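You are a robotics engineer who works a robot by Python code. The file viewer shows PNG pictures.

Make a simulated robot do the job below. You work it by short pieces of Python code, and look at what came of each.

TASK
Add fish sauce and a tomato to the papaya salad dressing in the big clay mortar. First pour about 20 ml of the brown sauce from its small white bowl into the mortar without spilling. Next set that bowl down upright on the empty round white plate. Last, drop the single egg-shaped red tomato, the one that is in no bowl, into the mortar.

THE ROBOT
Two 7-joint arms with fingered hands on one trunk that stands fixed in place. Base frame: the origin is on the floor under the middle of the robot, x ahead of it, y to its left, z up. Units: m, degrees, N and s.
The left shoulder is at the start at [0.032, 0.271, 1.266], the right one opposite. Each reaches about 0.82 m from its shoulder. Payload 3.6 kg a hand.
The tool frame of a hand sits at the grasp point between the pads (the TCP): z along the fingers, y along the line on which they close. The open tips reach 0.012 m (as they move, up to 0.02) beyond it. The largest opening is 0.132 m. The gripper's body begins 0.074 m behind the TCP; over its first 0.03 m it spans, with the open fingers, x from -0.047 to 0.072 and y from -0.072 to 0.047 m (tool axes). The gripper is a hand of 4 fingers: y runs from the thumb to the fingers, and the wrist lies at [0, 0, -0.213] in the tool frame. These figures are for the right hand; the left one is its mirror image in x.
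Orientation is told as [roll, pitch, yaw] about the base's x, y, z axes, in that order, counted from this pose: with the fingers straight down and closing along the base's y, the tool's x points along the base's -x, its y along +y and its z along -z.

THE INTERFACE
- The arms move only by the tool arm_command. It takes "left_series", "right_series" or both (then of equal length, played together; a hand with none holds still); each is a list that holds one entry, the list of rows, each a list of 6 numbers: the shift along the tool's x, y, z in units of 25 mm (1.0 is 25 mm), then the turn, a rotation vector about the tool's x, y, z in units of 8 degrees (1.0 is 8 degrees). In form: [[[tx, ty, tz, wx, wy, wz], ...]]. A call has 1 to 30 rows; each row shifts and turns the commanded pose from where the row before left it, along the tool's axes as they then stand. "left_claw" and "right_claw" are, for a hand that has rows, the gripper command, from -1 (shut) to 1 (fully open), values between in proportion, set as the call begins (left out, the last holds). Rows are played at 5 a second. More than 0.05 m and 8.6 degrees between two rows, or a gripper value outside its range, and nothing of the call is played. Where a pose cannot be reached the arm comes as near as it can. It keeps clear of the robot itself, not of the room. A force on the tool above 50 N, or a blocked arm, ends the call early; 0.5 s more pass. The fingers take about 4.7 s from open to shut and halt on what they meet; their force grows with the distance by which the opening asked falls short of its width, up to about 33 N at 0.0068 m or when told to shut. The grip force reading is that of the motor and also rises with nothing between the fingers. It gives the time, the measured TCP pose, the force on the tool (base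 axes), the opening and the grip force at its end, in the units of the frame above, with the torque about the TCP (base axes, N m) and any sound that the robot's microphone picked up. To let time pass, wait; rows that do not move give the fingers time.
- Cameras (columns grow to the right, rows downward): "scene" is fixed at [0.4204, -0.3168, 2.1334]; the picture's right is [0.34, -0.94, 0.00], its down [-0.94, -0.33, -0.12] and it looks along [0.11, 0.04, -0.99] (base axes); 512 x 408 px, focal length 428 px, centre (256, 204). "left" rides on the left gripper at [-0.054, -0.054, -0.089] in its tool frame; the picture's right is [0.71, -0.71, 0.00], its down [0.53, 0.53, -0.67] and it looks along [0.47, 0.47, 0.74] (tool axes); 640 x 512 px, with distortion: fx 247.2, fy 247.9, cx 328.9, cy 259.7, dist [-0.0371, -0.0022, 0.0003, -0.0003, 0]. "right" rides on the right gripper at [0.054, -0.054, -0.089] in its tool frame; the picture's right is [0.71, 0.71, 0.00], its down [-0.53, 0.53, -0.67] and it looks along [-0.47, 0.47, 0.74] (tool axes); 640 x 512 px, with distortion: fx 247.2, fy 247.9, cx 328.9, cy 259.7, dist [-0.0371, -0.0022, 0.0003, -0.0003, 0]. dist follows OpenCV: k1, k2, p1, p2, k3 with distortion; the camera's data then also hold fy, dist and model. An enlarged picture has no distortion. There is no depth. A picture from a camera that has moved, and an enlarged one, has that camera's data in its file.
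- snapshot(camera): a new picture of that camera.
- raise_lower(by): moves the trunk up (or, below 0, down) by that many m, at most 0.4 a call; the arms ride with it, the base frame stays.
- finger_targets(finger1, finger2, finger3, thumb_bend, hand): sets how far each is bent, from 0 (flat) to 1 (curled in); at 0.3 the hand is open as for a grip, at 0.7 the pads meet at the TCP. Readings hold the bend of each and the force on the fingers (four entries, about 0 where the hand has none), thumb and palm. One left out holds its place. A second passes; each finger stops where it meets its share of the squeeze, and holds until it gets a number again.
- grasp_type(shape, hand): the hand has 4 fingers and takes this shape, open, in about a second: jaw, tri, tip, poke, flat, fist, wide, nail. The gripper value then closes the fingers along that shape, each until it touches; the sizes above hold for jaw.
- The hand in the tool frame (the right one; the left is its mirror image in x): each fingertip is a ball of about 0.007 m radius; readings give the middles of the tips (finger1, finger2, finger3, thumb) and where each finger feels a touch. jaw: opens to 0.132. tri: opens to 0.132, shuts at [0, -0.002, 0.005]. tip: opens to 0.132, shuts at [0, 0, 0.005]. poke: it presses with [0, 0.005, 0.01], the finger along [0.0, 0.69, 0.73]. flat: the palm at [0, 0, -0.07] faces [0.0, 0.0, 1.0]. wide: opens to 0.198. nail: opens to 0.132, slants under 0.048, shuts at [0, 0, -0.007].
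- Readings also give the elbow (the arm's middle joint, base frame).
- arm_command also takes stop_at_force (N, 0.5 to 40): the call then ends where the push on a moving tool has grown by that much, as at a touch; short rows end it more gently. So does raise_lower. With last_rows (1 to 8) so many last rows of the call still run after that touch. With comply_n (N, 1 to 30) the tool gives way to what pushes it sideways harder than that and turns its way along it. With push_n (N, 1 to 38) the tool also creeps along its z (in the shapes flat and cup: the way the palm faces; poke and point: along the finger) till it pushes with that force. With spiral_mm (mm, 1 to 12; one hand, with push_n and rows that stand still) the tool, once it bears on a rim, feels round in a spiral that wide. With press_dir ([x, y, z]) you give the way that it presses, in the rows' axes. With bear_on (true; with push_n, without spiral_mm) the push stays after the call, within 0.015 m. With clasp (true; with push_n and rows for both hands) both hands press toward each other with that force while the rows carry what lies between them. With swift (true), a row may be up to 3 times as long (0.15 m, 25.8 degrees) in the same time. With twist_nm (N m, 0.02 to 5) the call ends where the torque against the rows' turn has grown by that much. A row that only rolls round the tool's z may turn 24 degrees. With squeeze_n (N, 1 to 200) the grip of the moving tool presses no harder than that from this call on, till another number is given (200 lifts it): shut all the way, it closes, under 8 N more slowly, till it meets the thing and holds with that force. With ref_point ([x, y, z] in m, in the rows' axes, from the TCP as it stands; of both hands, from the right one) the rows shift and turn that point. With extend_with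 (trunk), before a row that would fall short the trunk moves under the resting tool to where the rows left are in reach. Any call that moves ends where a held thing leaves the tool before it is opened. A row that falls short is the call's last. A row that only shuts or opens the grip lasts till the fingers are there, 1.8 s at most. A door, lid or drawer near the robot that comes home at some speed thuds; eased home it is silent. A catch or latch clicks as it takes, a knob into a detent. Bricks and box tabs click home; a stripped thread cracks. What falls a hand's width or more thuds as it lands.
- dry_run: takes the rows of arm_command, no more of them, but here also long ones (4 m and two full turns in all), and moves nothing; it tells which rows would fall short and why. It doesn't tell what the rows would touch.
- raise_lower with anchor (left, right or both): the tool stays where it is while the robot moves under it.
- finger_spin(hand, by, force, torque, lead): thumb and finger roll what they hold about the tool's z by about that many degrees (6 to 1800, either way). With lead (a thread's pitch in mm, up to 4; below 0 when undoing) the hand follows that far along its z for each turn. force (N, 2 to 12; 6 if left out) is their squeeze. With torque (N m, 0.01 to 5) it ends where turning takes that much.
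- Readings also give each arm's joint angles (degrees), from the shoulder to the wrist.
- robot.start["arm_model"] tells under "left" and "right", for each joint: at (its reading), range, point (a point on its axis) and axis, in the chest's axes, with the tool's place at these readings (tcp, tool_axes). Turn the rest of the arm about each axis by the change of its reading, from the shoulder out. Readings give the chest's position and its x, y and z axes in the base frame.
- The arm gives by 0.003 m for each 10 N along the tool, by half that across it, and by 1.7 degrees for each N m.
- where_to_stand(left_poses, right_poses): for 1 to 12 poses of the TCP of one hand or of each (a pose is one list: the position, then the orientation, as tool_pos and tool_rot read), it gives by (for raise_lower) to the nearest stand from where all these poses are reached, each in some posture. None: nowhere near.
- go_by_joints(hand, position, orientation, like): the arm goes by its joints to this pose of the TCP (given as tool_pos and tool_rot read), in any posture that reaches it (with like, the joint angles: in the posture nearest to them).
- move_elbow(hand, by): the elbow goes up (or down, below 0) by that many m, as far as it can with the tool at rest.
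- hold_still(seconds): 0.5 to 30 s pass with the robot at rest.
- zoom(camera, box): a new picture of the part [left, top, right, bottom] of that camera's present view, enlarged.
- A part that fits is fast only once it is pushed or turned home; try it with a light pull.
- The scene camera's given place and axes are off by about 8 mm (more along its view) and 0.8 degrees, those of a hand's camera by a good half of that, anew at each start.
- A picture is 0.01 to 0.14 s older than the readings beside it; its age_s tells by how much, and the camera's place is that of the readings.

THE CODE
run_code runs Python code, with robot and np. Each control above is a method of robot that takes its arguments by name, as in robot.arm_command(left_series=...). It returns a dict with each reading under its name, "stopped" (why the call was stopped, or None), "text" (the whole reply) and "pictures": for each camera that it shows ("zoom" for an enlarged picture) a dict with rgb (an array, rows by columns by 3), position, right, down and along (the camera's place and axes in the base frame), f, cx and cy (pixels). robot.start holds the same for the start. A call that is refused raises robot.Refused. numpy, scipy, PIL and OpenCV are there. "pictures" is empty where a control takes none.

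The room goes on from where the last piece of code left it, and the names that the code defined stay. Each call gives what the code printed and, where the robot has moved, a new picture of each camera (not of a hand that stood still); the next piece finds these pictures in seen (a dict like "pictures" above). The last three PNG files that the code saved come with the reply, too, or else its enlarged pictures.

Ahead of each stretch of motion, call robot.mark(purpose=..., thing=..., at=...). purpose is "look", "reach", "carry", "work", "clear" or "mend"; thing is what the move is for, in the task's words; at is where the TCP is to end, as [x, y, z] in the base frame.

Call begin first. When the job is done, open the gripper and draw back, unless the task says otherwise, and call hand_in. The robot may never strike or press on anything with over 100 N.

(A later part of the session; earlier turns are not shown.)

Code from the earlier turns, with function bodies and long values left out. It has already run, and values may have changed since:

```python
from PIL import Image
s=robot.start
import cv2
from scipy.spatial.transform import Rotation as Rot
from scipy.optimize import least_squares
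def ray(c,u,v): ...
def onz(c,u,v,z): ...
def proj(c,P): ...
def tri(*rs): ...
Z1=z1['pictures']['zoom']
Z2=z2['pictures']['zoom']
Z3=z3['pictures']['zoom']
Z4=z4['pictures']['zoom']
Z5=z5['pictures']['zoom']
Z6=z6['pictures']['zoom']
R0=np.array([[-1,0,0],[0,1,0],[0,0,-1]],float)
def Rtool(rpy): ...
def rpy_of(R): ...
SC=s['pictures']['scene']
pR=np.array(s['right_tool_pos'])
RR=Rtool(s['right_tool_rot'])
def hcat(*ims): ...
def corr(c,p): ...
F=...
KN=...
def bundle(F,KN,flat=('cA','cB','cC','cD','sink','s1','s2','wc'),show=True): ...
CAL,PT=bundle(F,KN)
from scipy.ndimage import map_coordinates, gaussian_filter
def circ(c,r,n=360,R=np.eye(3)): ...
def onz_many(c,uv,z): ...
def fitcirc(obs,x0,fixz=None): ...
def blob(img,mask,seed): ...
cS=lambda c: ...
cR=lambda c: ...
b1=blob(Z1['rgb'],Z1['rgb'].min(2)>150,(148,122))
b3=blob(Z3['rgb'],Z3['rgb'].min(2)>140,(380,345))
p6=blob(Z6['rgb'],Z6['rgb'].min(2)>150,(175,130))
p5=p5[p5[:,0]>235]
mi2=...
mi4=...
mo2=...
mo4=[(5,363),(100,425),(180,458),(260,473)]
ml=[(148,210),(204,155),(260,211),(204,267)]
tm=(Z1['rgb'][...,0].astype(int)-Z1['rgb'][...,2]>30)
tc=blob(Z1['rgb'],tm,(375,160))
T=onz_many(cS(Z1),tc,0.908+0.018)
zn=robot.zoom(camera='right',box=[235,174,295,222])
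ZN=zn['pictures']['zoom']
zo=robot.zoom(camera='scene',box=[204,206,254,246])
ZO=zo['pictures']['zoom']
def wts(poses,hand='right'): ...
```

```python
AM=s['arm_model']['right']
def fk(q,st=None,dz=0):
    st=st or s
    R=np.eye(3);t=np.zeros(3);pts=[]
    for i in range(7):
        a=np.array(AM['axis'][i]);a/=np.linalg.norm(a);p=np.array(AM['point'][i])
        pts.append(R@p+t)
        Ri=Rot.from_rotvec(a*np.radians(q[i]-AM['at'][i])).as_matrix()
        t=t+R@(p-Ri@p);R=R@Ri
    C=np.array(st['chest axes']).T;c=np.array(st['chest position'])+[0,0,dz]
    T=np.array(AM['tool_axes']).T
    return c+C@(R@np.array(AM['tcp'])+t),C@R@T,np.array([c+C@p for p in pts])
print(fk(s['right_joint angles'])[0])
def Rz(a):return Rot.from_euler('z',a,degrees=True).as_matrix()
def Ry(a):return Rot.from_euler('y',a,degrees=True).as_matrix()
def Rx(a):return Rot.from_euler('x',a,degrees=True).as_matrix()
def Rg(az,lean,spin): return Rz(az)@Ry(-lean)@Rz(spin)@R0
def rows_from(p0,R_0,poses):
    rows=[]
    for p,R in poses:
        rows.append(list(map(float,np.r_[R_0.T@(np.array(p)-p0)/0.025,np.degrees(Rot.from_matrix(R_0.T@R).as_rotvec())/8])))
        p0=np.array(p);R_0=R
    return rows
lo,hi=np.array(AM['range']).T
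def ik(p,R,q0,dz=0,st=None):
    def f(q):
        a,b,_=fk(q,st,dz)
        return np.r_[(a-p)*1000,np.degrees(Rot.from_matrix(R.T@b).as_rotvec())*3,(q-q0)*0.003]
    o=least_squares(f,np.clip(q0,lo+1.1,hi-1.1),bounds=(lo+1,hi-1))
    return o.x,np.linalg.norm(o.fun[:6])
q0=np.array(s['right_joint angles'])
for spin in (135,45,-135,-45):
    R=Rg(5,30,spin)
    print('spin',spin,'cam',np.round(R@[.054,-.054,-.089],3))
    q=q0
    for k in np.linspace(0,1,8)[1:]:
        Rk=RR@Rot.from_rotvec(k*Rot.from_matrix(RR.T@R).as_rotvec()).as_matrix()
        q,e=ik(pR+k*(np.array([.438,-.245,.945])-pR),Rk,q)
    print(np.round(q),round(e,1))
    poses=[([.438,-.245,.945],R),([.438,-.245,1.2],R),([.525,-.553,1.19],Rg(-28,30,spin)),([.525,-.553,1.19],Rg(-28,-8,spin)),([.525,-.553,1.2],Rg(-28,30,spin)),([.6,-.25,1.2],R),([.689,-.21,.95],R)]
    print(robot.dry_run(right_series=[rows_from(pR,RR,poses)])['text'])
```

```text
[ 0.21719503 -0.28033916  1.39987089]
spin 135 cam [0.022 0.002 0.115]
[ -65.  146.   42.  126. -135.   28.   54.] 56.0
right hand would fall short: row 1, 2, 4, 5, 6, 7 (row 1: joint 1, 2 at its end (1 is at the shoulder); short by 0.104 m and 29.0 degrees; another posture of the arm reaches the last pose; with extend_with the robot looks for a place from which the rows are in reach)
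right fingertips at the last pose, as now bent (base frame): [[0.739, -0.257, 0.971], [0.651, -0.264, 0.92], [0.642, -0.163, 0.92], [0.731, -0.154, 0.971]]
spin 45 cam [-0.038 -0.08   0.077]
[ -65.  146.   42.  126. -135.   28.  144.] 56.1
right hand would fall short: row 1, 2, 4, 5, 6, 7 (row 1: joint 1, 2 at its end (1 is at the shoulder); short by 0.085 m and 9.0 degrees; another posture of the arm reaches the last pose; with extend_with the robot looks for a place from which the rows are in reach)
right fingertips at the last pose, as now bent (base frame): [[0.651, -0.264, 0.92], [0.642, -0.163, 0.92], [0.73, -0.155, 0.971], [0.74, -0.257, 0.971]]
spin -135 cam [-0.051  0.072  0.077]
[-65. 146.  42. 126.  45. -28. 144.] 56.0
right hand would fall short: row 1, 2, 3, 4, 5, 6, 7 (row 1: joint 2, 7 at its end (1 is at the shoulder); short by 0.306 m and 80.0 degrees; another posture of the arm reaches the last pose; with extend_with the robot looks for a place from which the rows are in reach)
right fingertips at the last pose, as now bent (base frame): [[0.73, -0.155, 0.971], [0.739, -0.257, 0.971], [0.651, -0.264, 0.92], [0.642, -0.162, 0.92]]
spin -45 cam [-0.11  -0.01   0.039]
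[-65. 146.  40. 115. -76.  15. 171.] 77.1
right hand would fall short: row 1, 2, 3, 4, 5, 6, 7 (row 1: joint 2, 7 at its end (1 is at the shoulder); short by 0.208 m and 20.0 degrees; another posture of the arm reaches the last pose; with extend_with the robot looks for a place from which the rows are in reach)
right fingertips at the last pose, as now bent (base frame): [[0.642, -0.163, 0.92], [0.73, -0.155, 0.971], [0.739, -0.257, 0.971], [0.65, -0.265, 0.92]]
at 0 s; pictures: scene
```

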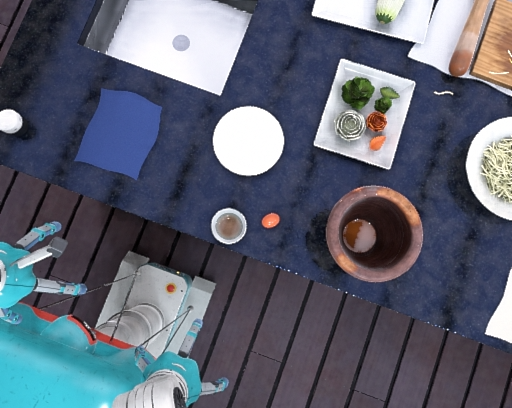

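```python
rng=np.random.default_rng(0)
def sols(p,R,dz=0,n=30,st=None):
    out=[]
    for i in range(n):
        qq=rng.uniform(lo,hi)
        q,e=ik(np.array(p),R,qq,dz,st)
        if e<1: out.append(q)
    return out
def show(p,R,dz=0,st=None,n=30):
    S=[q for q in sols(p,R,dz,st=st,n=n) if q[5]>0]
    S.sort(key=lambda q:fk(q,st,dz)[2][3][2])
    for q in S[::max(1,len(S)//6)]: print('  ',np.round(q),'elbow',np.round(fk(q,st,dz)[2][3],2))
for nm,p,R,dz in [('pre',[.41,-.25,1.02],Rg(5,30,135),0),('grasp',[.438,-.245,.945],Rg(5,30,135),0),('overm',[.525,-.553,1.19],Rg(-28,30,135),0),('pour',[.525,-.553,1.19],Rg(-28,-8,135),0),('pour+.1',[.525,-.553,1.19],Rg(-28,-8,135),0.1),('plate',[.689,-.21,.95],Rg(5,30,135),0),('plate-.1',[.689,-.21,.95],Rg(5,30,135),-.1)]:
    print(nm);show(p,R,dz,n=20)
```

```text
pre
   [  27.   37.  -18.  137. -143.  114.   -0.] elbow [ 0.19 -0.45  1.02]
   [  28.   39.  -19.  137. -142.  113.    2.] elbow [ 0.19 -0.46  1.03]
   [  40.   59.  -37.  138. -130.   95.   20.] elbow [ 0.21 -0.52  1.13]
   [  45.   64.  -44.  138. -128.   90.   24.] elbow [ 0.21 -0.53  1.16]
   [  71.   75.  -76.  139. -126.   73.   37.] elbow [ 0.23 -0.53  1.26]
   [  91.   75. -100.  139. -127.   63.   45.] elbow [ 0.23 -0.51  1.32]
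   [ 124.   62. -139.  138. -135.   42.   67.] elbow [ 0.25 -0.44  1.43]
grasp
   [  22.   37.  -25.  127. -152.   98.   -3.] elbow [ 0.16 -0.45  1.  ]
   [  25.   44.  -31.  127. -148.   94.    4.] elbow [ 0.17 -0.48  1.03]
   [  35.   55.  -45.  128. -142.   86.   16.] elbow [ 0.2  -0.51  1.09]
   [  73.   67.  -92.  129. -138.   63.   43.] elbow [ 0.25 -0.51  1.24]
   [ 111.   52. -139.  128. -148.   41.   78.] elbow [ 0.3  -0.41  1.37]
overm
   [  48.   58.    6.   88. -140.  114.  -18.] elbow [ 0.23 -0.52  1.16]
   [ 72.  16.  56.  89. 141. 114. -75.] elbow [ 0.34 -0.32  1.17]
   [110.   9. 106.  90.  97.  75. -96.] elbow [ 0.34 -0.23  1.34]
   [ 99.  93. -92.  90. -93.  71.   2.] elbow [ 0.15 -0.55  1.35]
   [ 124.   90. -124.   89.  -85.   62.    2.] elbow [ 0.14 -0.54  1.39]
   [ 138.   85. -146.   89.  -77.   54.   -0.] elbow [ 0.15 -0.52  1.42]
   [-35. 146.  14.  81. -52.  45. -12.] elbow [ 0.15 -0.47  1.44]
pour
pour+.1
   [  70.   57.  -28.   36. -120.  114.  -30.] elbow [ 0.28 -0.48  1.34]
   [  70.   57.  -28.   36. -120.  114.  -30.] elbow [ 0.28 -0.48  1.34]
   [ 84.  30.  83.  37. 109. 111. -65.] elbow [ 0.34 -0.38  1.35]
   [ 80.  64. -69.  37. -86. 103. -27.] elbow [ 0.27 -0.49  1.37]
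   [ 85.  65. -85.  37. -74.  98. -28.] elbow [ 0.27 -0.48  1.39]
   [ 89.  65. -97.  37. -65.  95. -29.] elbow [ 0.27 -0.48  1.4 ]
   [  91.   65. -103.   37.  -60.   94.  -30.] elbow [ 0.28 -0.48  1.41]
plate
   [ 60.  -9.  36.  56. 159.  76. -57.] elbow [ 0.3  -0.2   1.08]
   [ 61. -11.  40.  57. 156.  75. -59.] elbow [ 0.3  -0.19  1.09]
   [  57.   18.  -23.   56. -153.   74.  -26.] elbow [ 0.31 -0.32  1.09]
   [  64.   29.  -50.   57. -131.   65.  -14.] elbow [ 0.33 -0.36  1.14]
   [ 77. -19.  81.  57. 130.  64. -74.] elbow [ 0.3  -0.14  1.14]
   [  89.   34. -107.   57.  -89.   40.   -2.] elbow [ 0.35 -0.34  1.25]
plate-.1
   [ 66.  -5.  30.  62. 163.  90. -54.] elbow [ 0.32 -0.21  1.02]
   [  62.   14.   -6.   61. -163.   90.  -33.] elbow [ 0.33 -0.29  1.02]
   [  63.   14.   -7.   61. -162.   90.  -33.] elbow [ 0.33 -0.29  1.02]
   [  70.   31.  -41.   62. -131.   79.  -16.] elbow [ 0.34 -0.36  1.07]
   [  78.   38.  -63.   62. -114.   68.   -9.] elbow [ 0.34 -0.38  1.12]
   [  79.   39.  -66.   62. -112.   67.   -8.] elbow [ 0.34 -0.38  1.13]
   [ 92.  41. -92.  62. -94.  54.  -5.] elbow [ 0.34 -0.37  1.18]
   [114.  -7. 146.  62.  82.  46. -83.] elbow [ 0.32 -0.14  1.21]
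   [ 104.   38. -118.   62.  -72.   41.   -7.] elbow [ 0.34 -0.34  1.23]
at 0 s; pictures: none, as the robot has not moved
```

```python
Rpre=Rg(5,30,135);ppre=np.array([.425,-.246,1.04])
for g in ([40,59,-37,135,-130,95,20],[50,68,-50,135,-128,86,27],[62,73,-66,135,-126,78,33]):
    qpre,e=ik(ppre,Rpre,np.array(g,float));print(np.round(qpre,1),e,rpy_of(Rpre))
    for k in np.linspace(0,1,11):
        p,R,P=fk(q0+k*(qpre-q0));print('  ',np.round(p,3),'wrist',np.round(P[5],2),'elbow',np.round(P[3],2),'z',np.round(R[:,2],2))
```

```text
[  43.7   58.4  -36.   135.1 -127.    97.    18.9] 2.352571872961077e-05 [-22.2076543   20.70481105 135.89339465]
   [ 0.217 -0.28   1.4  ] wrist [ 0.22 -0.28  1.61] elbow [ 0.   -0.44  1.5 ] z [ 0.  0. -1.]
   [ 0.241 -0.341  1.374] wrist [ 0.23 -0.34  1.59] elbow [ 0.01 -0.48  1.47] z [ 0.05 -0.   -1.  ]
   [ 0.264 -0.392  1.338] wrist [ 0.25 -0.39  1.55] elbow [ 0.02 -0.52  1.44] z [ 0.08 -0.02 -1.  ]
   [ 0.286 -0.429  1.293] wrist [ 0.27 -0.42  1.5 ] elbow [ 0.03 -0.55  1.4 ] z [ 0.09 -0.04 -1.  ]
   [ 0.309 -0.451  1.243] wrist [ 0.29 -0.44  1.45] elbow [ 0.05 -0.57  1.36] z [ 0.1  -0.06 -0.99]
   [ 0.333 -0.456  1.193] wrist [ 0.31 -0.44  1.4 ] elbow [ 0.07 -0.58  1.31] z [ 0.13 -0.08 -0.99]
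   [ 0.358 -0.443  1.145] wrist [ 0.32 -0.42  1.35] elbow [ 0.1  -0.59  1.27] z [ 0.16 -0.1  -0.98]
   [ 0.382 -0.415  1.104] wrist [ 0.33 -0.39  1.31] elbow [ 0.13 -0.58  1.23] z [ 0.22 -0.1  -0.97]
   [ 0.403 -0.371  1.071] wrist [ 0.34 -0.35  1.27] elbow [ 0.16 -0.57  1.2 ] z [ 0.3  -0.08 -0.95]
   [ 0.419 -0.314  1.05 ] wrist [ 0.33 -0.31  1.24] elbow [ 0.19 -0.54  1.16] z [ 0.4  -0.04 -0.92]
   [ 0.425 -0.246  1.04 ] wrist [ 0.32 -0.26  1.22] elbow [ 0.22 -0.51  1.14] z [ 0.5   0.04 -0.87]
[  53.3   66.5  -48.8  135.5 -123.5   87.5   25.7] 2.8609854798052277e-05 [-22.2076543   20.70481105 135.89339465]
   [ 0.217 -0.28   1.4  ] wrist [ 0.22 -0.28  1.61] elbow [ 0.   -0.44  1.5 ] z [ 0.  0. -1.]
   [ 0.243 -0.34   1.376] wrist [ 0.23 -0.34  1.59] elbow [ 0.   -0.48  1.47] z [ 0.06 -0.   -1.  ]
   [ 0.266 -0.39   1.34 ] wrist [ 0.25 -0.39  1.55] elbow [ 0.01 -0.51  1.44] z [ 0.1  -0.01 -1.  ]
   [ 0.289 -0.427  1.297] wrist [ 0.26 -0.42  1.51] elbow [ 0.02 -0.54  1.41] z [ 0.12 -0.03 -0.99]
   [ 0.313 -0.448  1.249] wrist [ 0.28 -0.44  1.46] elbow [ 0.04 -0.56  1.37] z [ 0.14 -0.05 -0.99]
   [ 0.338 -0.453  1.2  ] wrist [ 0.3  -0.44  1.41] elbow [ 0.06 -0.58  1.33] z [ 0.16 -0.08 -0.98]
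   [ 0.363 -0.441  1.153] wrist [ 0.32 -0.42  1.36] elbow [ 0.09 -0.58  1.3 ] z [ 0.19 -0.09 -0.98]
   [ 0.387 -0.412  1.112] wrist [ 0.33 -0.39  1.32] elbow [ 0.12 -0.58  1.27] z [ 0.25 -0.1  -0.96]
   [ 0.408 -0.369  1.079] wrist [ 0.34 -0.35  1.28] elbow [ 0.16 -0.57  1.24] z [ 0.32 -0.09 -0.94]
   [ 0.422 -0.312  1.055] wrist [ 0.33 -0.3   1.25] elbow [ 0.19 -0.55  1.21] z [ 0.41 -0.04 -0.91]
   [ 0.425 -0.246  1.04 ] wrist [ 0.32 -0.26  1.22] elbow [ 0.23 -0.53  1.19] z [ 0.5   0.04 -0.87]
[  65.5   72.   -63.9  136.  -121.6   78.7   31.4] 2.9187572152269935e-05 [-22.2076543   20.70481105 135.89339465]
   [ 0.217 -0.28   1.4  ] wrist [ 0.22 -0.28  1.61] elbow [ 0.   -0.44  1.5 ] z [ 0.  0. -1.]
   [ 0.244 -0.34   1.377] wrist [ 0.23 -0.34  1.59] elbow [ 0.   -0.48  1.47] z [ 0.07  0.   -1.  ]
   [ 0.268 -0.391  1.343] wrist [ 0.24 -0.39  1.55] elbow [ 0.   -0.51  1.44] z [ 0.12 -0.01 -0.99]
   [ 0.292 -0.428  1.3  ] wrist [ 0.26 -0.42  1.51] elbow [ 0.01 -0.54  1.41] z [ 0.15 -0.02 -0.99]
   [ 0.318 -0.449  1.252] wrist [ 0.28 -0.44  1.46] elbow [ 0.03 -0.56  1.38] z [ 0.17 -0.04 -0.98]
   [ 0.344 -0.452  1.203] wrist [ 0.3  -0.44  1.41] elbow [ 0.06 -0.57  1.35] z [ 0.19 -0.06 -0.98]
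   [ 0.37  -0.438  1.157] wrist [ 0.32 -0.42  1.36] elbow [ 0.08 -0.58  1.32] z [ 0.23 -0.08 -0.97]
   [ 0.395 -0.408  1.117] wrist [ 0.34 -0.39  1.32] elbow [ 0.12 -0.58  1.29] z [ 0.28 -0.09 -0.96]
   [ 0.414 -0.364  1.084] wrist [ 0.34 -0.35  1.28] elbow [ 0.16 -0.57  1.27] z [ 0.35 -0.08 -0.93]
   [ 0.425 -0.308  1.058] wrist [ 0.33 -0.3   1.25] elbow [ 0.19 -0.55  1.25] z [ 0.43 -0.03 -0.9 ]
   [ 0.425 -0.246  1.04 ] wrist [ 0.32 -0.26  1.22] elbow [ 0.23 -0.53  1.24] z [ 0.5   0.04 -0.87]
at 0 s; pictures: none, as the robot has not moved
```

```python
def rd(r,keys=('tool_pos','tool_rot','ft_force','moment','finger_gap','finger_force','bend','finger forces','fingertips','joint angles')):
    print('t',r.get('clock'),'stopped:',r['stopped'])
    for k in keys: print(' ',k,r.get('right_'+k))
robot.mark(purpose='reach',thing='small white bowl of brown sauce',at=[0.438,-0.245,0.943])
r=robot.go_by_joints(hand='right',position=ppre.tolist(),orientation=rpy_of(Rpre).tolist(),like=[53.3,66.5,-48.8,135.5,-123.5,87.5,25.7])
print(r['text']);r1=r
```

```text
clock: 3.9
left_tool_pos: [0.289, -0.024, 1.4615]
left_tool_rot: [0.0, -0.1, -0.1]
left_ft_force: [-0.7, 0.4, -0.6]
left_moment: [0.04, -0.01, 0.04]
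left_finger_gap: 0.1318
left_finger_force: 0.1
left_shape: jaw
left_bend: [0.3, 0.3, 0.3, 0.3]
left_finger forces: [0.1, 0.0, 0.0, 0.0, 0.0, 0.0]
left_fingertips: [[-0.0732, 0.0002, 0.0046], [0.0004, 0.0731, 0.0052], [0.073, 0.0006, 0.0051], [0.0004, -0.0726, 0.0048]]
left_joint angles: [150.9, 25.0, -86.8, 51.0, -32.2, 115.0, -20.7]
left_elbow: [0.1835, 0.2018, 1.5316]
right_tool_pos: [0.4245, -0.2472, 1.0411]
right_tool_rot: [-22.1, 20.6, 135.9]
right_ft_force: [-0.7, -0.3, 0.5]
right_moment: [-0.01, 0.02, 0.02]
right_finger_gap: 0.1322
right_finger_force: 0.2
right_shape: jaw
right_bend: [0.3, 0.3, 0.3, 0.3]
right_finger forces: [0.0, 0.1, 0.0, 0.0, 0.0, 0.0]
right_fingertips: [[0.0718, 0.0, 0.0046], [0.0003, 0.0716, 0.0053], [-0.0716, -0.0002, 0.0052], [-0.0002, -0.0731, 0.0054]]
right_joint angles: [52.2, 66.0, -47.1, 135.5, -123.4, 88.5, 25.0]
right_elbow: [0.2226, -0.5263, 1.1846]
trunk travel left (down, up): [-0.506, 0.17]
chest position: [0.003, -0.0001, 1.2284]
chest axes: [[1.0, -0.0003, -0.0098], [0.0003, 1.0, 0.0], [0.0098, 0.0, 1.0]]
at 4 s; pictures: scene, right
```

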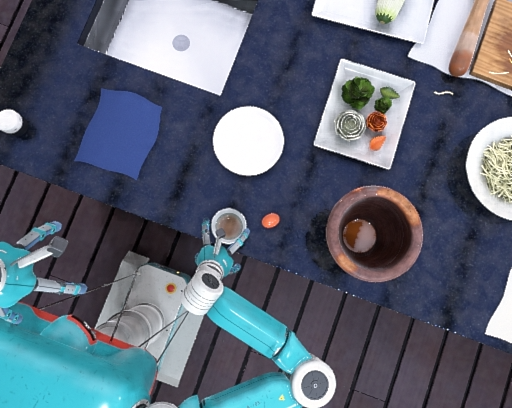

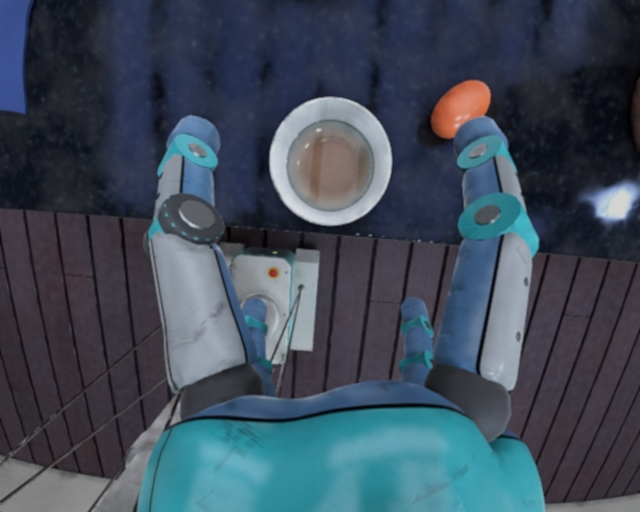

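```python
V1=seen['right']
def zm(cam,box): return robot.zoom(camera=cam,box=list(map(int,box)))['pictures']['zoom']
Y1=zm('right',[240,89,420,233]);Y2=zm('right',[205,235,355,355]);Y3=zm('right',[0,20,150,140]);Y4=zm('scene',[170,205,270,285])
Image.fromarray(Y1['rgb']).resize((1280,1024),Image.LANCZOS).save('a.png')
Image.fromarray(hcat(Y2['rgb'],Y3['rgb'])).save('b.png')
Image.fromarray(Y4['rgb']).resize((1024,816),Image.LANCZOS).save('c.png')
def pose(r): return np.array(r['right_tool_pos']),Rtool(r['right_tool_rot'])
def tipsW(r):
    p,R=pose(r);return p+np.array(r['right_fingertips'])@R.T
print(proj(cS(Y4),tipsW(r1))*2)
for n in ('estop','screw','b1','b2'): print(n,proj(cR(Y2),PT[n]))
print(proj(cR(Y3),PT['cA']))
p,R=pose(r1);print(R.T@(V1['position']-p))
```

```text
[[771.89280971 284.58454081]
 [681.07697279 629.13075158]
 [294.22927627 522.67441373]
 [368.01140702 168.96542426]]
estop [[303.31712316 154.32776624]]
screw [[356.57530015 153.20950853]]
b1 [[497.61745341  65.12217089]]
b2 [[400.77768888  55.4891543 ]]
[[242.70945875 392.73769535]]
[ 0.05286241 -0.05426602 -0.08704168]
at 4 s; pictures: a.png, b.png, c.png
```

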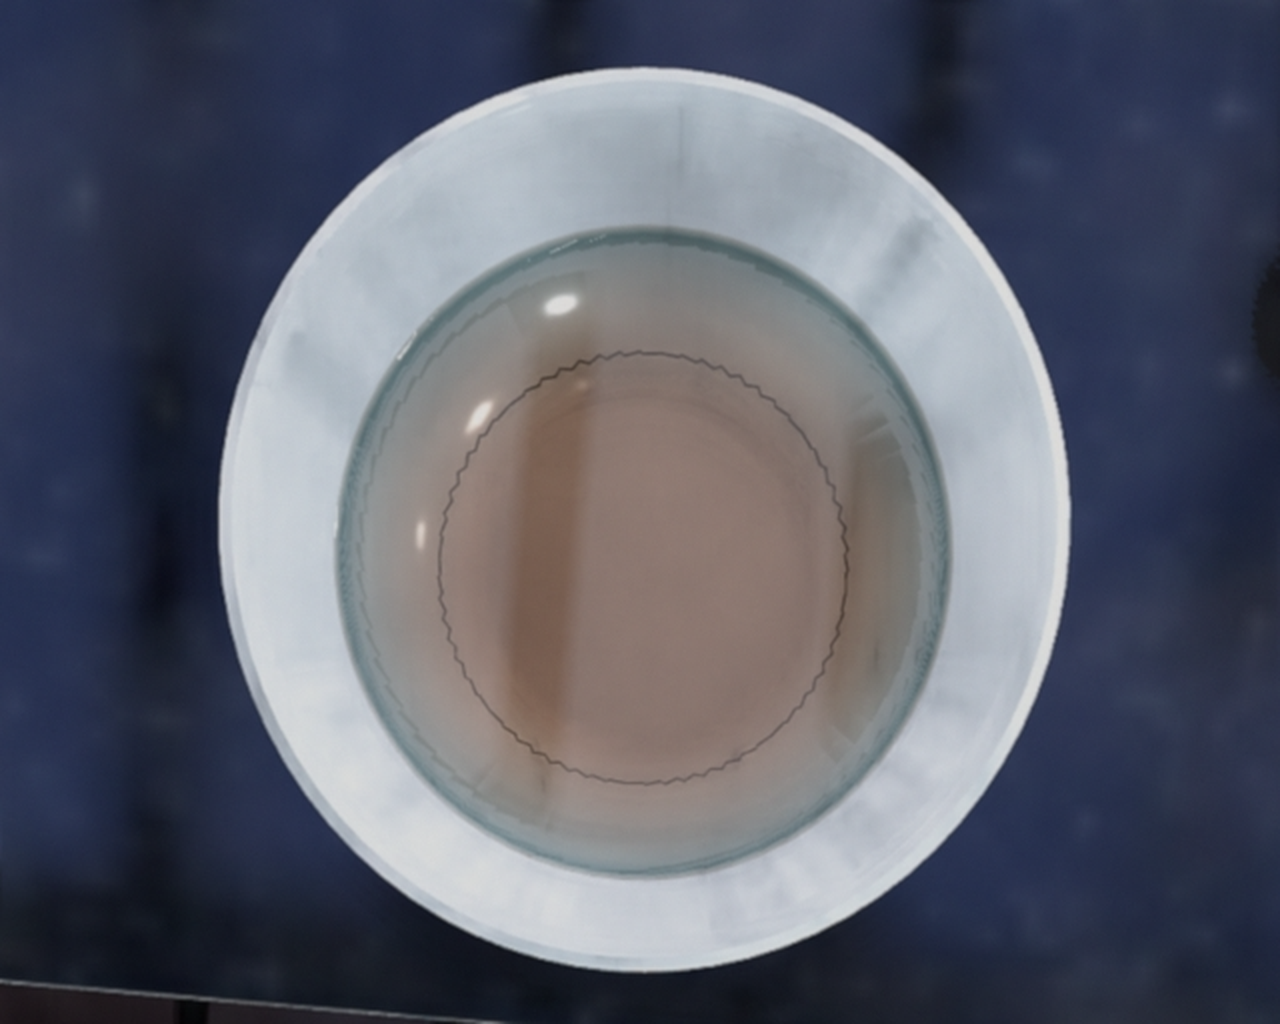

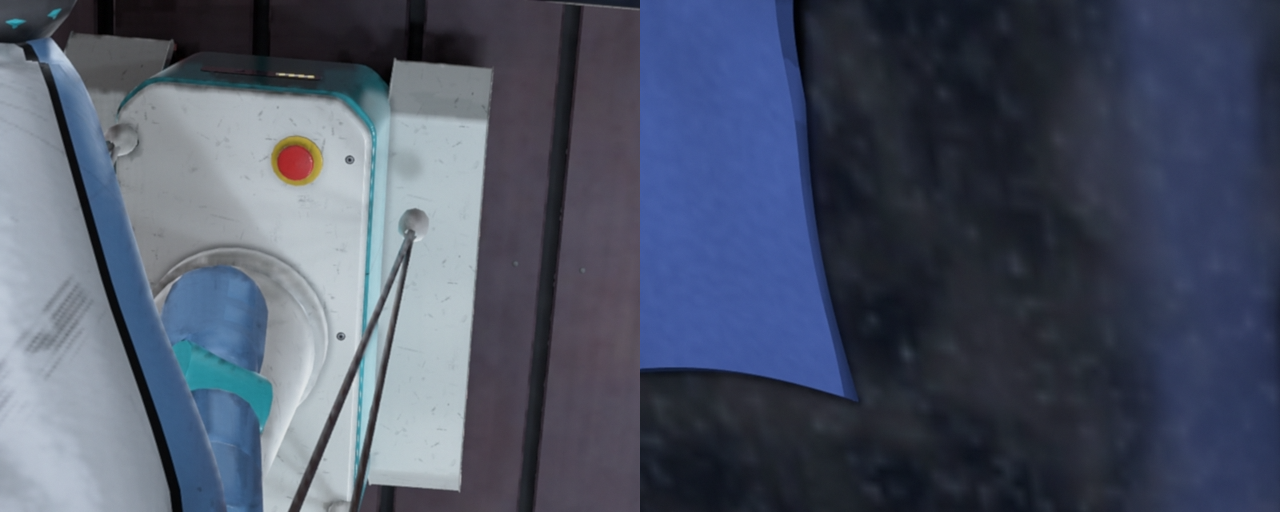

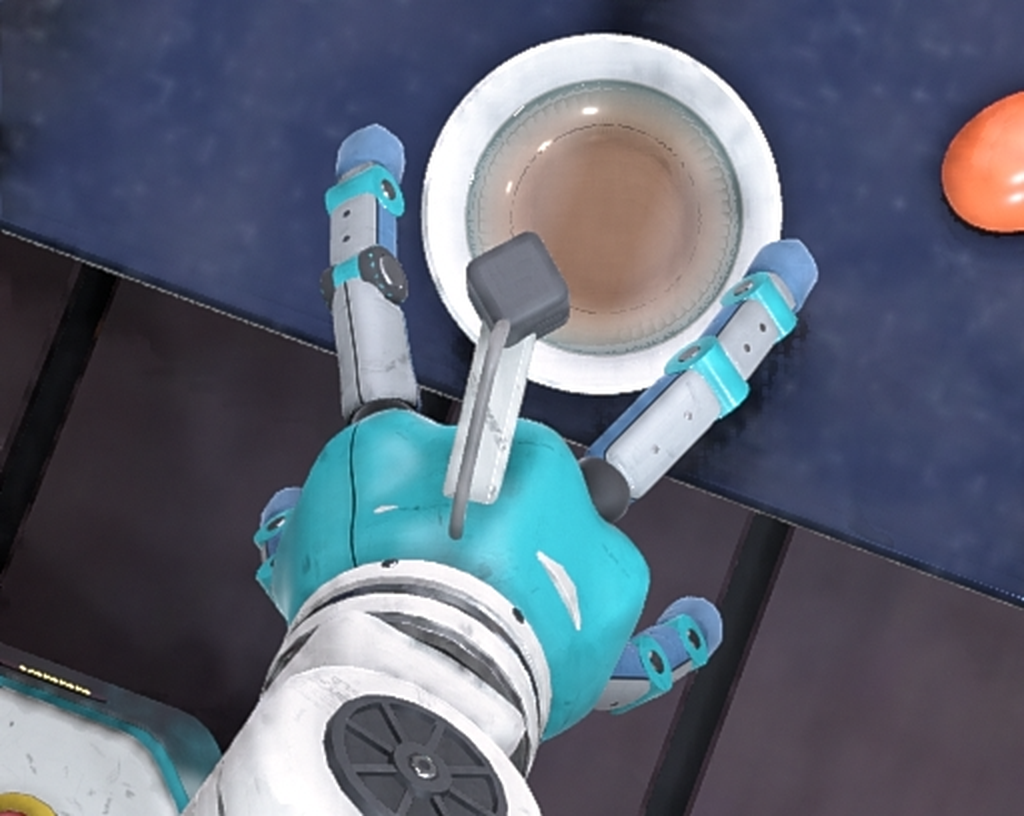

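```python
def edge_pts(c,uv0,sign,w=8,chan=None,sm=1.0):
    img=c['rgb'].astype(float);g=gaussian_filter(img.mean(2) if chan is None else img@np.array(chan),sm)
    uv0=np.array(uv0);T=np.roll(uv0,-1,0)-np.roll(uv0,1,0);N=np.stack([T[:,1],-T[:,0]],1);N/=np.linalg.norm(N,axis=1)[:,None]
    if np.sum(N*(uv0-uv0.mean(0)))<0:N=-N
    ts=np.arange(-w,w,.25);out=[]
    for p,n in zip(uv0,N):
        q=p+ts[:,None]*n
        if q.min()<0 or q[:,0].max()>img.shape[1]-1 or q[:,1].max()>img.shape[0]-1: continue
        v=map_coordinates(g,[q[:,1],q[:,0]],order=3)
        d=np.gradient(v)*sign if sign else np.gradient(np.gradient(v))
        out.append(q[np.argmax(d)])
    return np.array(out)
def ell(cx,cy,a,b,n=72):
    t=np.linspace(0,2*np.pi,n,endpoint=False);return np.stack([cx+a*np.cos(t),cy+b*np.sin(t)],1)
rimY=edge_pts(Y1,ell(322,259.5,213,226),-1)
rimS=edge_pts(Z1,proj(cS(Z1),circ([.483,-.2408,.9457],.0484,72)),-1,w=5)
rimR=edge_pts(Z3,proj(cR(Z3),circ([.483,-.2408,.9457],.0484,72)),-1,w=5)
F['estop'].append(('r',Y2,295,162));F['screw'].append(('r',Y2,349.5,159.5));F['b1'].append(('r',Y2,493,68));F['b2'].append(('r',Y2,393,59));F['b3'].append(('r',Y2,70,32));F['cA'].append(('r',Y3,219,402))
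F.pop('bowl')
tw=tipsW(r1)
KN+= [('s',Y4,391.5,136.5,tw[0],3),('s',Y4,346,313.5,tw[1],3),('s',Y4,145,258.5,tw[2],3),('s',Y4,185,80,tw[3],3)]
CI={'rim':([.483,-.241,.945,.0485],[('s',Z1,rimS[::3]),('r',Z3,rimR[::3]),('r',Y1,rimY[::3])])}
def rays(c,uv):
    uv=np.array(uv,float)
    if c.get('dist') is not None: return np.array([ray(c,*p)[1] for p in uv])
    return c['along']+((uv[:,0]-c['cx'])/c['f'])[:,None]*c['right']+((uv[:,1]-c['cy'])/c['f'])[:,None]*c['down']
def bundle2(flat=('cA','cB','cC','cD','sink','s1','s2','wc')):
    names=list(F);cn=list(CI)
    idx={'s':0,'r':1,'l':2}
    sig=np.array([[.008,.008,.014]+[np.radians(.8)]*3,[.004]*3+[np.radians(.45)]*3,[.004]*3+[np.radians(.45)]*3])
    n=18+3*len(names)
    def res(x):
        C=x[:18].reshape(3,6);P=x[18:n].reshape(-1,3);Q=x[n:].reshape(-1,4);r=[(C/sig).ravel()]
        for nm,p in zip(names,P):
            for k,c,u,v in F[nm]:
                dist=np.linalg.norm(p-c['position']);sg=np.hypot(1.5,c['f']*0.001/dist)
                r.append((proj(corr(c,C[idx[k]]),p)[0]-[u,v])/sg)
        for k,c,u,v,p,sg in KN: r.append((proj(corr(c,C[idx[k]]),p)[0]-[u,v])/sg)
        zs=np.array([P[names.index(nm)][2] for nm in flat]);r.append((zs-zs.mean())/0.002)
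        for nm,q in zip(cn,Q):
            for k,c,uv in CI[nm][1]:
                cc=corr(c,C[idx[k]]);D=rays(cc,uv);W=cc['position']+D*((q[2]-cc['position'][2])/D[:,2])[:,None]
                r.append((np.linalg.norm(W[:,:2]-q[:2],axis=1)-q[3])/0.001)
        return np.concatenate(r)
    P0=[PT[nm] if nm in PT else tri(*[ray(o[1],o[2],o[3]) for o in F[nm]])[0] for nm in names]
    o=least_squares(res,np.r_[np.ravel([CAL[k] for k in 'srl']),np.ravel(P0),np.ravel([CI[k][0] for k in cn])],loss='soft_l1',x_scale=0.01)
    C=o.x[:18].reshape(3,6);P=dict(zip(names,o.x[18:n].reshape(-1,3)));Q=dict(zip(cn,o.x[n:].reshape(-1,4)))
    print('cost',o.cost,len(o.fun),np.abs(o.fun).max());print(np.round(C[:,:3]*1000,1),np.round(np.degrees(C[:,3:]),2))
    print('table',np.round([P[k][2] for k in flat],4));print(Q)
    return dict(zip('srl',C)),P,Q
CAL,PT,QC=bundle2()
B=QC['rim']
def coax(c,uv,xy,x0):
    D=rays(c,uv)
    def f(x):
        W=c['position']+D*((x[0]-c['position'][2])/D[:,2])[:,None];return np.linalg.norm(W[:,:2]-xy,axis=1)-x[1]
    o=least_squares(f,x0,loss='soft_l1',f_scale=2e-4,x_scale=.01);return np.round(o.x,4),round(float(np.median(np.abs(o.fun))),5)
liqY=edge_pts(Y1,ell(322,276,154,163),+1);botY=edge_pts(Y1,ell(322,284,102,108),0,w=4)
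xyY=fitcirc([(cR(Y1),rimY)],B,fixz=B[2])[0];xyR=fitcirc([(cR(Z3),rimR)],B,fixz=B[2])[0];xyS=fitcirc([(cS(Z1),rimS)],B,fixz=B[2])[0]
print(xyY,xyR,xyS)
a=coax(cR(Y1),liqY,xyY[:2],[.93,.037]);b=coax(cR(Y1),botY,xyY[:2],[.92,.025]);print('liq',a,'bot',b)
liqR=edge_pts(Z3,proj(cR(Z3),circ([*xyR[:2],a[0][0]],a[0][1],72)),+1,w=5);botR=edge_pts(Z3,proj(cR(Z3),circ([*xyR[:2],b[0][0]],b[0][1],72)),0,w=4)
print('liq',coax(cR(Z3),liqR,xyR[:2],[.93,.037]),'bot',coax(cR(Z3),botR,xyR[:2],[.92,.025]))
inY=edge_pts(Y1,ell(322,260,206,219),+1,w=3);print('inner rim',fitcirc([(cR(Y1),inY[inY[:,0]>300])],B,fixz=B[2]))
c=cR(V1);print('cam in tool',R.T@(c['position']-p))
for nm,uv in dict(j3=(196,150),j2=(196,214)).items():
    o,d=ray(c,*uv);o=R.T@(o-p);d=R.T@d;print(nm,o+d*(0.009-o[0])/d[0])
for nm,uv in dict(j3=(478,151),j2=(486,214)).items():
    o,d=ray(c,*uv);o=R.T@(o-p);d=R.T@d;print(nm,o+d*(-0.009-o[1])/d[1])
```

```text
cost 18.620242623295002 218 2.003360820168865
[[ 6.6 -0.1 11.9]
 [-2.5  0.1 -3.2]
 [-0.8  2.8 -3.4]] [[ 0.19  0.74 -0.7 ]
 [-0.24  0.05  0.11]
 [ 0.12 -0.05 -0.3 ]]
table [0.9166 0.9173 0.9165 0.917  0.9155 0.916  0.9154 0.9168]
{'rim': array([ 0.47942086, -0.24046221,  0.95171779,  0.04824002])}
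[ 0.47929696 -0.24057831  0.95171779  0.04827191] [ 0.4794785  -0.24058921  0.95171779  0.04811329] [ 0.47950426 -0.24020677  0.95171779  0.04833305]
liq (array([0.9362, 0.0377]), 4e-05) bot (array([0.929 , 0.0257]), 8e-05)
liq (array([0.9358, 0.0374]), 0.00018) bot (array([0.9282, 0.0259]), 0.00012)
inner rim (array([ 0.47934684, -0.24022795,  0.95171779,  0.04707375]), np.float64(0.00021052579166800384))
cam in tool [ 0.05254299 -0.05754293 -0.08947087]
j3 [ 0.009      -0.06784892 -0.0165842 ]
j2 [ 0.009      -0.05794729 -0.03982856]
j3 [ 0.06665623 -0.009      -0.01504045]
j2 [ 0.05724759 -0.009      -0.03923396]
at 4 s; pictures: none, as the robot has not moved
```

```python
cmd=[ppre.copy(),Rpre.copy()]
def mj(t): return t**3*(10-15*t+6*t*t)
def ease(t): return 0.5-0.5*np.cos(np.pi*t)
def slerp(Ra,Rb,k): return Ra@Rot.from_rotvec(k*Rot.from_matrix(Ra.T@Rb).as_rotvec()).as_matrix()
def line(p,R,n,f=ease):
    return [(cmd[0]+f(i/n)*(np.array(p)-cmd[0]),slerp(cmd[1],R,f(i/n))) for i in range(1,n+1)]
def play(poses,**kw):
    r=robot.arm_command(right_series=[rows_from(cmd[0],cmd[1],poses)],**kw)
    if r['stopped'] is None: cmd[0],cmd[1]=np.array(poses[-1][0]),poses[-1][1]
    else: cmd[0],cmd[1]=pose(r)
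    rd(r);print('  cmd',np.round(cmd[0],4),np.round(rpy_of(cmd[1]),1));return r
def dry(poses): print(robot.dry_run(right_series=[rows_from(cmd[0],cmd[1],poses)])['text'])
claw=lambda w:2*w/0.132-1
pg=np.array([.4347,-.2445,.948])
path=line(pg-0.028*Rpre[:,2],Rpre,14)
dry(path)
r2=play(path,right_claw=claw(.036))
```

```text
every row is in reach
right fingertips at the last pose, as now bent (base frame): [[0.472, -0.293, 0.993], [0.384, -0.3, 0.942], [0.375, -0.199, 0.942], [0.463, -0.19, 0.993]]
t 8.5 stopped: None
  tool_pos [0.4209, -0.2461, 0.9737]
  tool_rot [-22.0, 20.6, 135.9]
  ft_force [0.7, -0.4, -0.7]
  moment [-0.02, -0.02, 0.02]
  finger_gap 0.0345
  finger_force 0.0
  bend [0.59, 0.59, 0.59, 0.59]
  finger forces [0.0, 0.0, 0.0, 0.0, 0.1, 0.1]
  fingertips [[0.0244, -0.0005, 0.005], [0.0006, 0.0245, 0.0048], [-0.0239, 0.0004, 0.0046], [-0.0002, -0.0251, 0.0051]]
  joint angles [44.5, 63.3, -52.9, 133.8, -135.6, 83.4, 25.2]
  cmd [ 0.4208 -0.2457  0.9722] [-22.2  20.7 135.9]
at 8 s; pictures: scene, right
```

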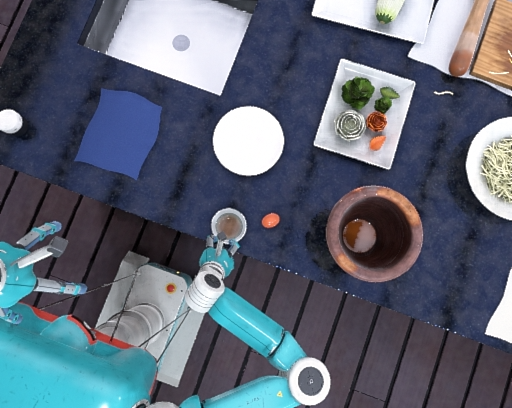

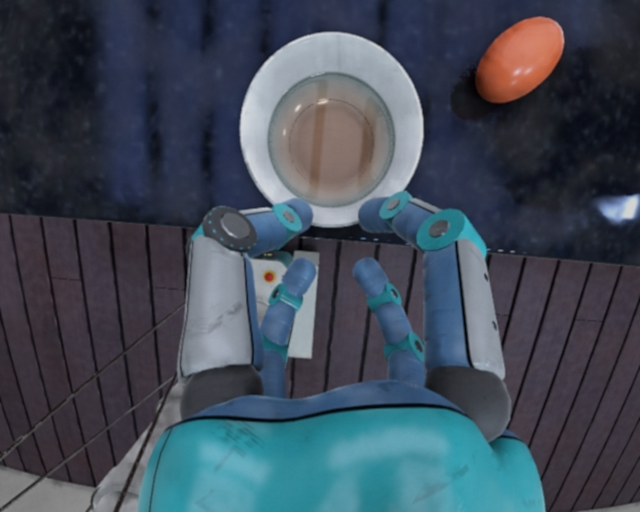

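```python
V2=seen['right'];p,R=pose(r2)
X1=zm('right',[190,15,475,243]);X2=zm('right',[180,160,490,408]);X3=zm('right',[440,0,600,128])
rimX=edge_pts(X1,proj(cR(X1),circ(B[:3],B[3],72)),-1,w=10)
rimX=rimX[rimX[:,1]<400]
CI['rim'][1].append(('r',X1,rimX[::2]))
CAL,PT,QC=bundle2();B=QC['rim']
xyX=fitcirc([(cR(X1),rimX)],B,fixz=B[2]);print(xyX)
print('two close views',fitcirc([(cR(X1),rimX),(cR(Y1),rimY)],B))
c=cR(V2);print('cam in tool',R.T@(c['position']-p))
for nm,uv in dict(j3=(288,215),j2=(228,228)).items():
    o,d=ray(c,*uv);o=R.T@(o-p);d=R.T@d;print(nm,o+d*(0.009-o[0])/d[0])
for nm,uv in dict(j3=(392,205),j2=(440,229)).items():
    o,d=ray(c,*uv);o=R.T@(o-p);d=R.T@d;print(nm,o+d*(-0.009-o[1])/d[1])
im=X2['rgb'].copy()
for t,uv in zip(tipsW(r2),proj(cR(X2),tipsW(r2))):
    cv2.circle(im,tuple(map(int,uv)),int(.007*X2['f']/((t-c['position'])@c['along'])),(255,0,0),1)
Image.fromarray(im).resize((1280,1024),Image.LANCZOS).save('a.png')
Image.fromarray(X1['rgb']).resize((1280,1024),Image.LANCZOS).save('b.png')
Image.fromarray(X3['rgb']).save('c.png')
```

```text
cost 24.443224749908158 243 2.105708013977221
[[ 6.3  0.2 13. ]
 [-2.5  0.8 -2.5]
 [-0.5  2.4 -2.8]] [[ 0.2   0.74 -0.7 ]
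 [-0.18  0.05  0.11]
 [ 0.12 -0.07 -0.31]]
table [0.9164 0.9173 0.9164 0.917  0.9154 0.9161 0.9155 0.9168]
{'rim': array([ 0.47914327, -0.24035818,  0.95248004,  0.04810221])}
(array([ 0.48020202, -0.24014375,  0.95248004,  0.04771867]), np.float64(1.9138805083924818e-05))
two close views (array([ 0.47793133, -0.24057895,  0.95695006,  0.04686543]), np.float64(0.0004324667037924678))
cam in tool [ 0.0536604  -0.05713008 -0.089463  ]
j3 [ 0.009      -0.03350207 -0.01175992]
j2 [ 0.009      -0.04968478 -0.03632571]
j3 [ 0.03794057 -0.009      -0.01013831]
j2 [ 0.04784924 -0.009      -0.0350825 ]
at 8 s; pictures: a.png, b.png, c.png
```

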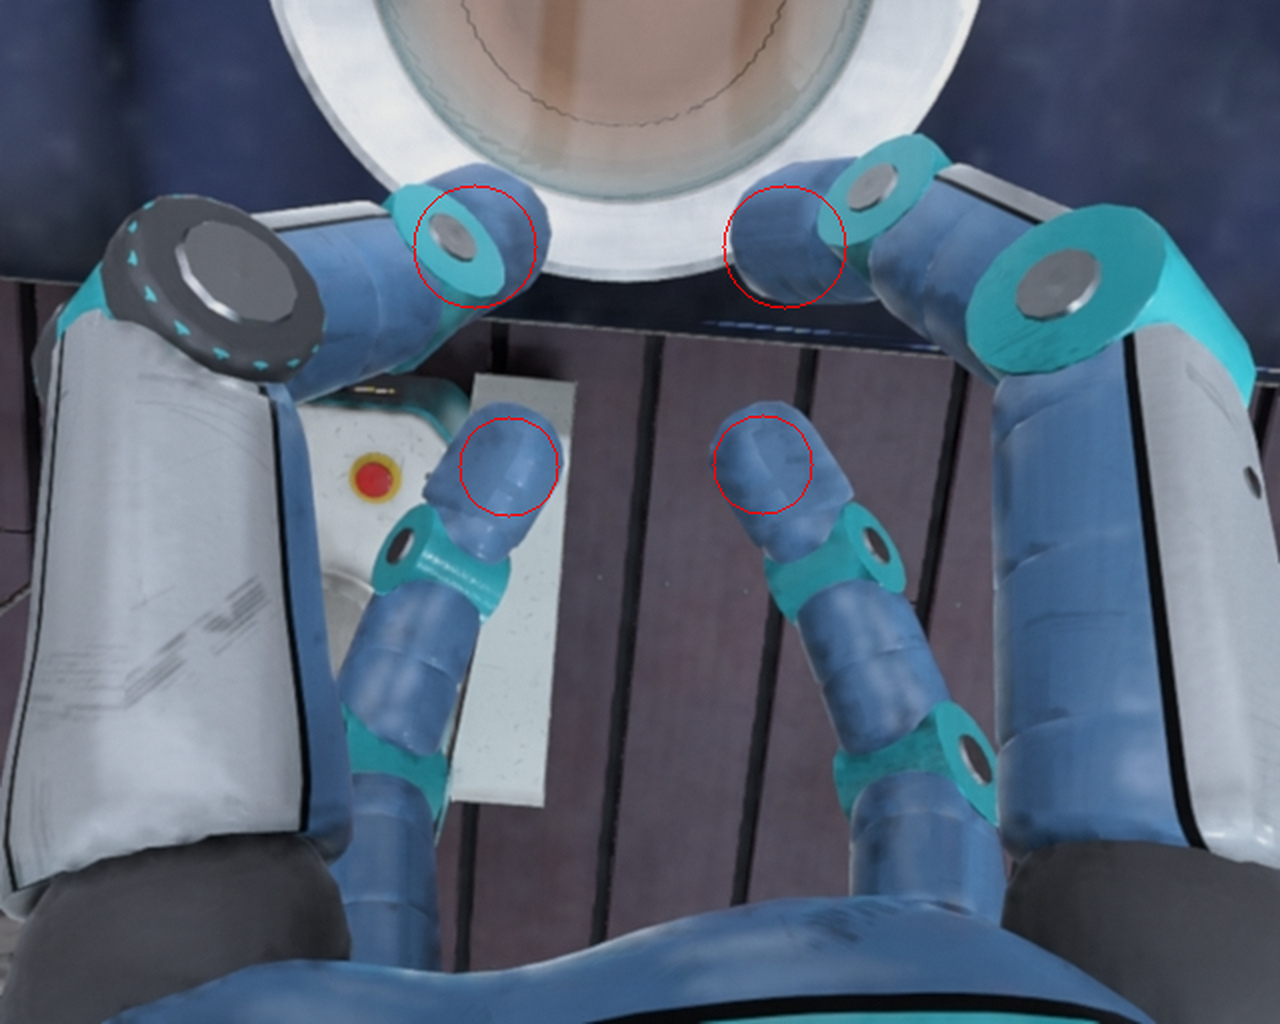

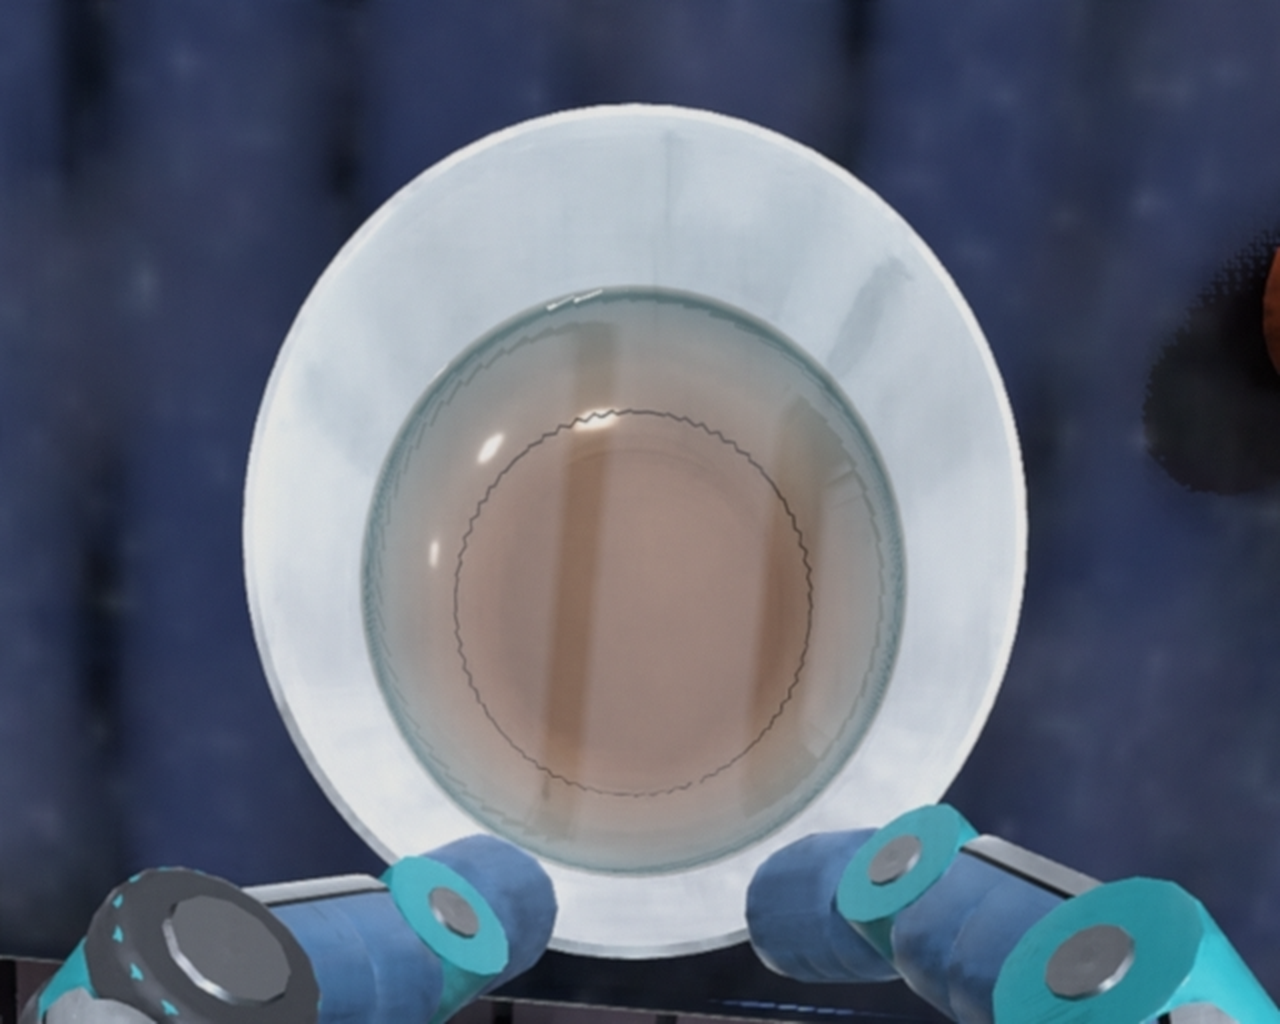

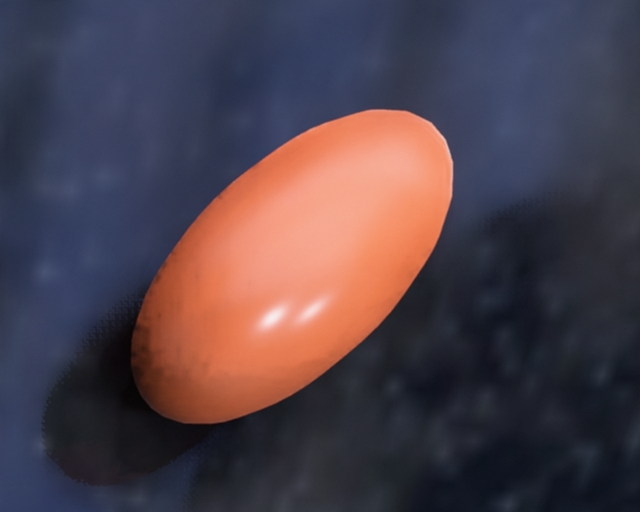

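```python
pg=np.array([.4357,-.2443,.9472])
r3=play(line(pg,Rpre,6));V3=r3['pictures']['right']
r4=play([(pg,Rpre)]*2,right_claw=-1)
print(r4['text'])
Image.fromarray(V3['rgb']).save('a.png')
```

```text
t 9.8 stopped: None
  tool_pos [0.4359, -0.2454, 0.947]
  tool_rot [-22.0, 20.6, 135.9]
  ft_force [0.3, -0.2, 0.0]
  moment [0.05, -0.04, -0.02]
  finger_gap 0.0345
  finger_force 0.1
  bend [0.59, 0.59, 0.59, 0.59]
  finger forces [0.0, 0.0, 0.0, 0.1, 0.0, 0.0]
  fingertips [[0.0244, -0.0005, 0.005], [0.0006, 0.0245, 0.0048], [-0.0239, 0.0004, 0.0046], [-0.0002, -0.0251, 0.0051]]
  joint angles [43.0, 60.9, -54.9, 129.0, -139.1, 80.4, 23.5]
  cmd [ 0.4357 -0.2443  0.9472] [-22.2  20.7 135.9]
Traceback (most recent call last):
  File "code18", line 3, in <module>
    r3=play(line(pg,Rpre,6));V3=r3['pictures']['right']
                                ~~~~~~~~~~~~~~^^^^^^^^^
KeyError: 'right'
at 10 s; pictures: scene, right
```

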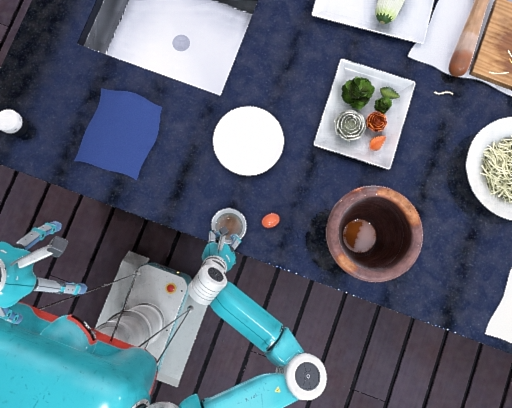

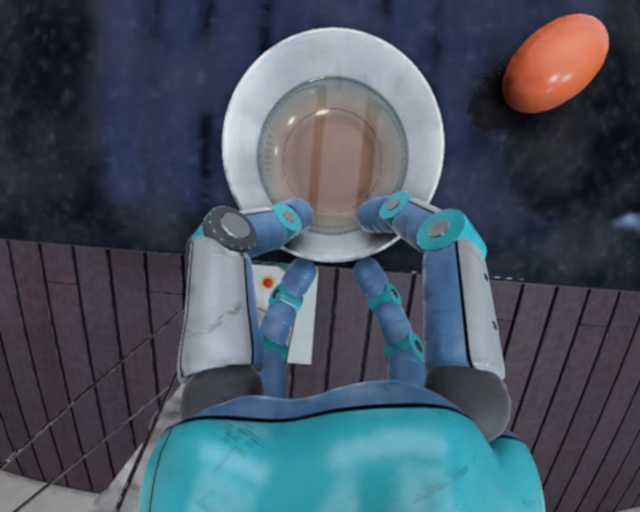

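```python
V3=seen['right'];BOX=[165,5,495,269]
W1=zm('right',BOX)
rimW=edge_pts(W1,proj(cR(W1),circ([.4805,-.2402,.9525],.0477,72)),-1,w=9);rimW=rimW[(rimW[:,1]<360)|(rimW[:,1]>482)]
print(fitcirc([(cR(W1),rimW)],B,fixz=B[2]))
print('three close views',fitcirc([(cR(X1),rimX),(cR(Y1),rimY),(cR(W1),rimW)],B))
for z in (.950,.9525,.955,.9575):
    print(z,[np.round(fitcirc([(cR(c),u)],B,fixz=z)[0][[0,1,3]],4) for c,u in ((Z3,rimR),(Y1,rimY),(X1,rimX),(W1,rimW))],np.round(fitcirc([(cS(Z1),rimS)],B,fixz=z)[0][[0,1,3]],4))
print(tipsW(r3))
Image.fromarray(W1['rgb']).resize((1280,1024),Image.LANCZOS).save('a.png')
```

```text
(array([ 0.47948333, -0.24093427,  0.95248004,  0.04702933]), np.float64(0.0006418990668988809))
three close views (array([ 0.47915812, -0.2405658 ,  0.95123539,  0.04820361]), np.float64(0.0007207136454536854))
0.95 [array([ 0.4806, -0.24  ,  0.0482]), array([ 0.4789, -0.2407,  0.0486]), array([ 0.4809, -0.2401,  0.0486]), array([ 0.48  , -0.2409,  0.0481])] [ 0.4794 -0.24    0.0484]
0.9525 [array([ 0.4791, -0.2405,  0.048 ]), array([ 0.4785, -0.2407,  0.048 ]), array([ 0.4802, -0.2401,  0.0477]), array([ 0.4795, -0.2409,  0.047 ])] [ 0.4792 -0.2401  0.0483]
0.955 [array([ 0.4777, -0.2409,  0.0478]), array([ 0.4781, -0.2407,  0.0474]), array([ 0.4795, -0.2402,  0.0468]), array([ 0.479 , -0.2409,  0.046 ])] [ 0.4791 -0.2403  0.0482]
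0.9575 [array([ 0.4762, -0.2414,  0.0476]), array([ 0.4777, -0.2407,  0.0468]), array([ 0.4789, -0.2402,  0.046 ]), array([ 0.4785, -0.2409,  0.0449])] [ 0.479  -0.2405  0.048 ]
[[ 0.455052   -0.2607058   0.95142077]
 [ 0.42518973 -0.26414945  0.93445416]
 [ 0.4218908  -0.22994102  0.93445839]
 [ 0.45210964 -0.22604085  0.95130476]]
at 10 s; pictures: a.png
```

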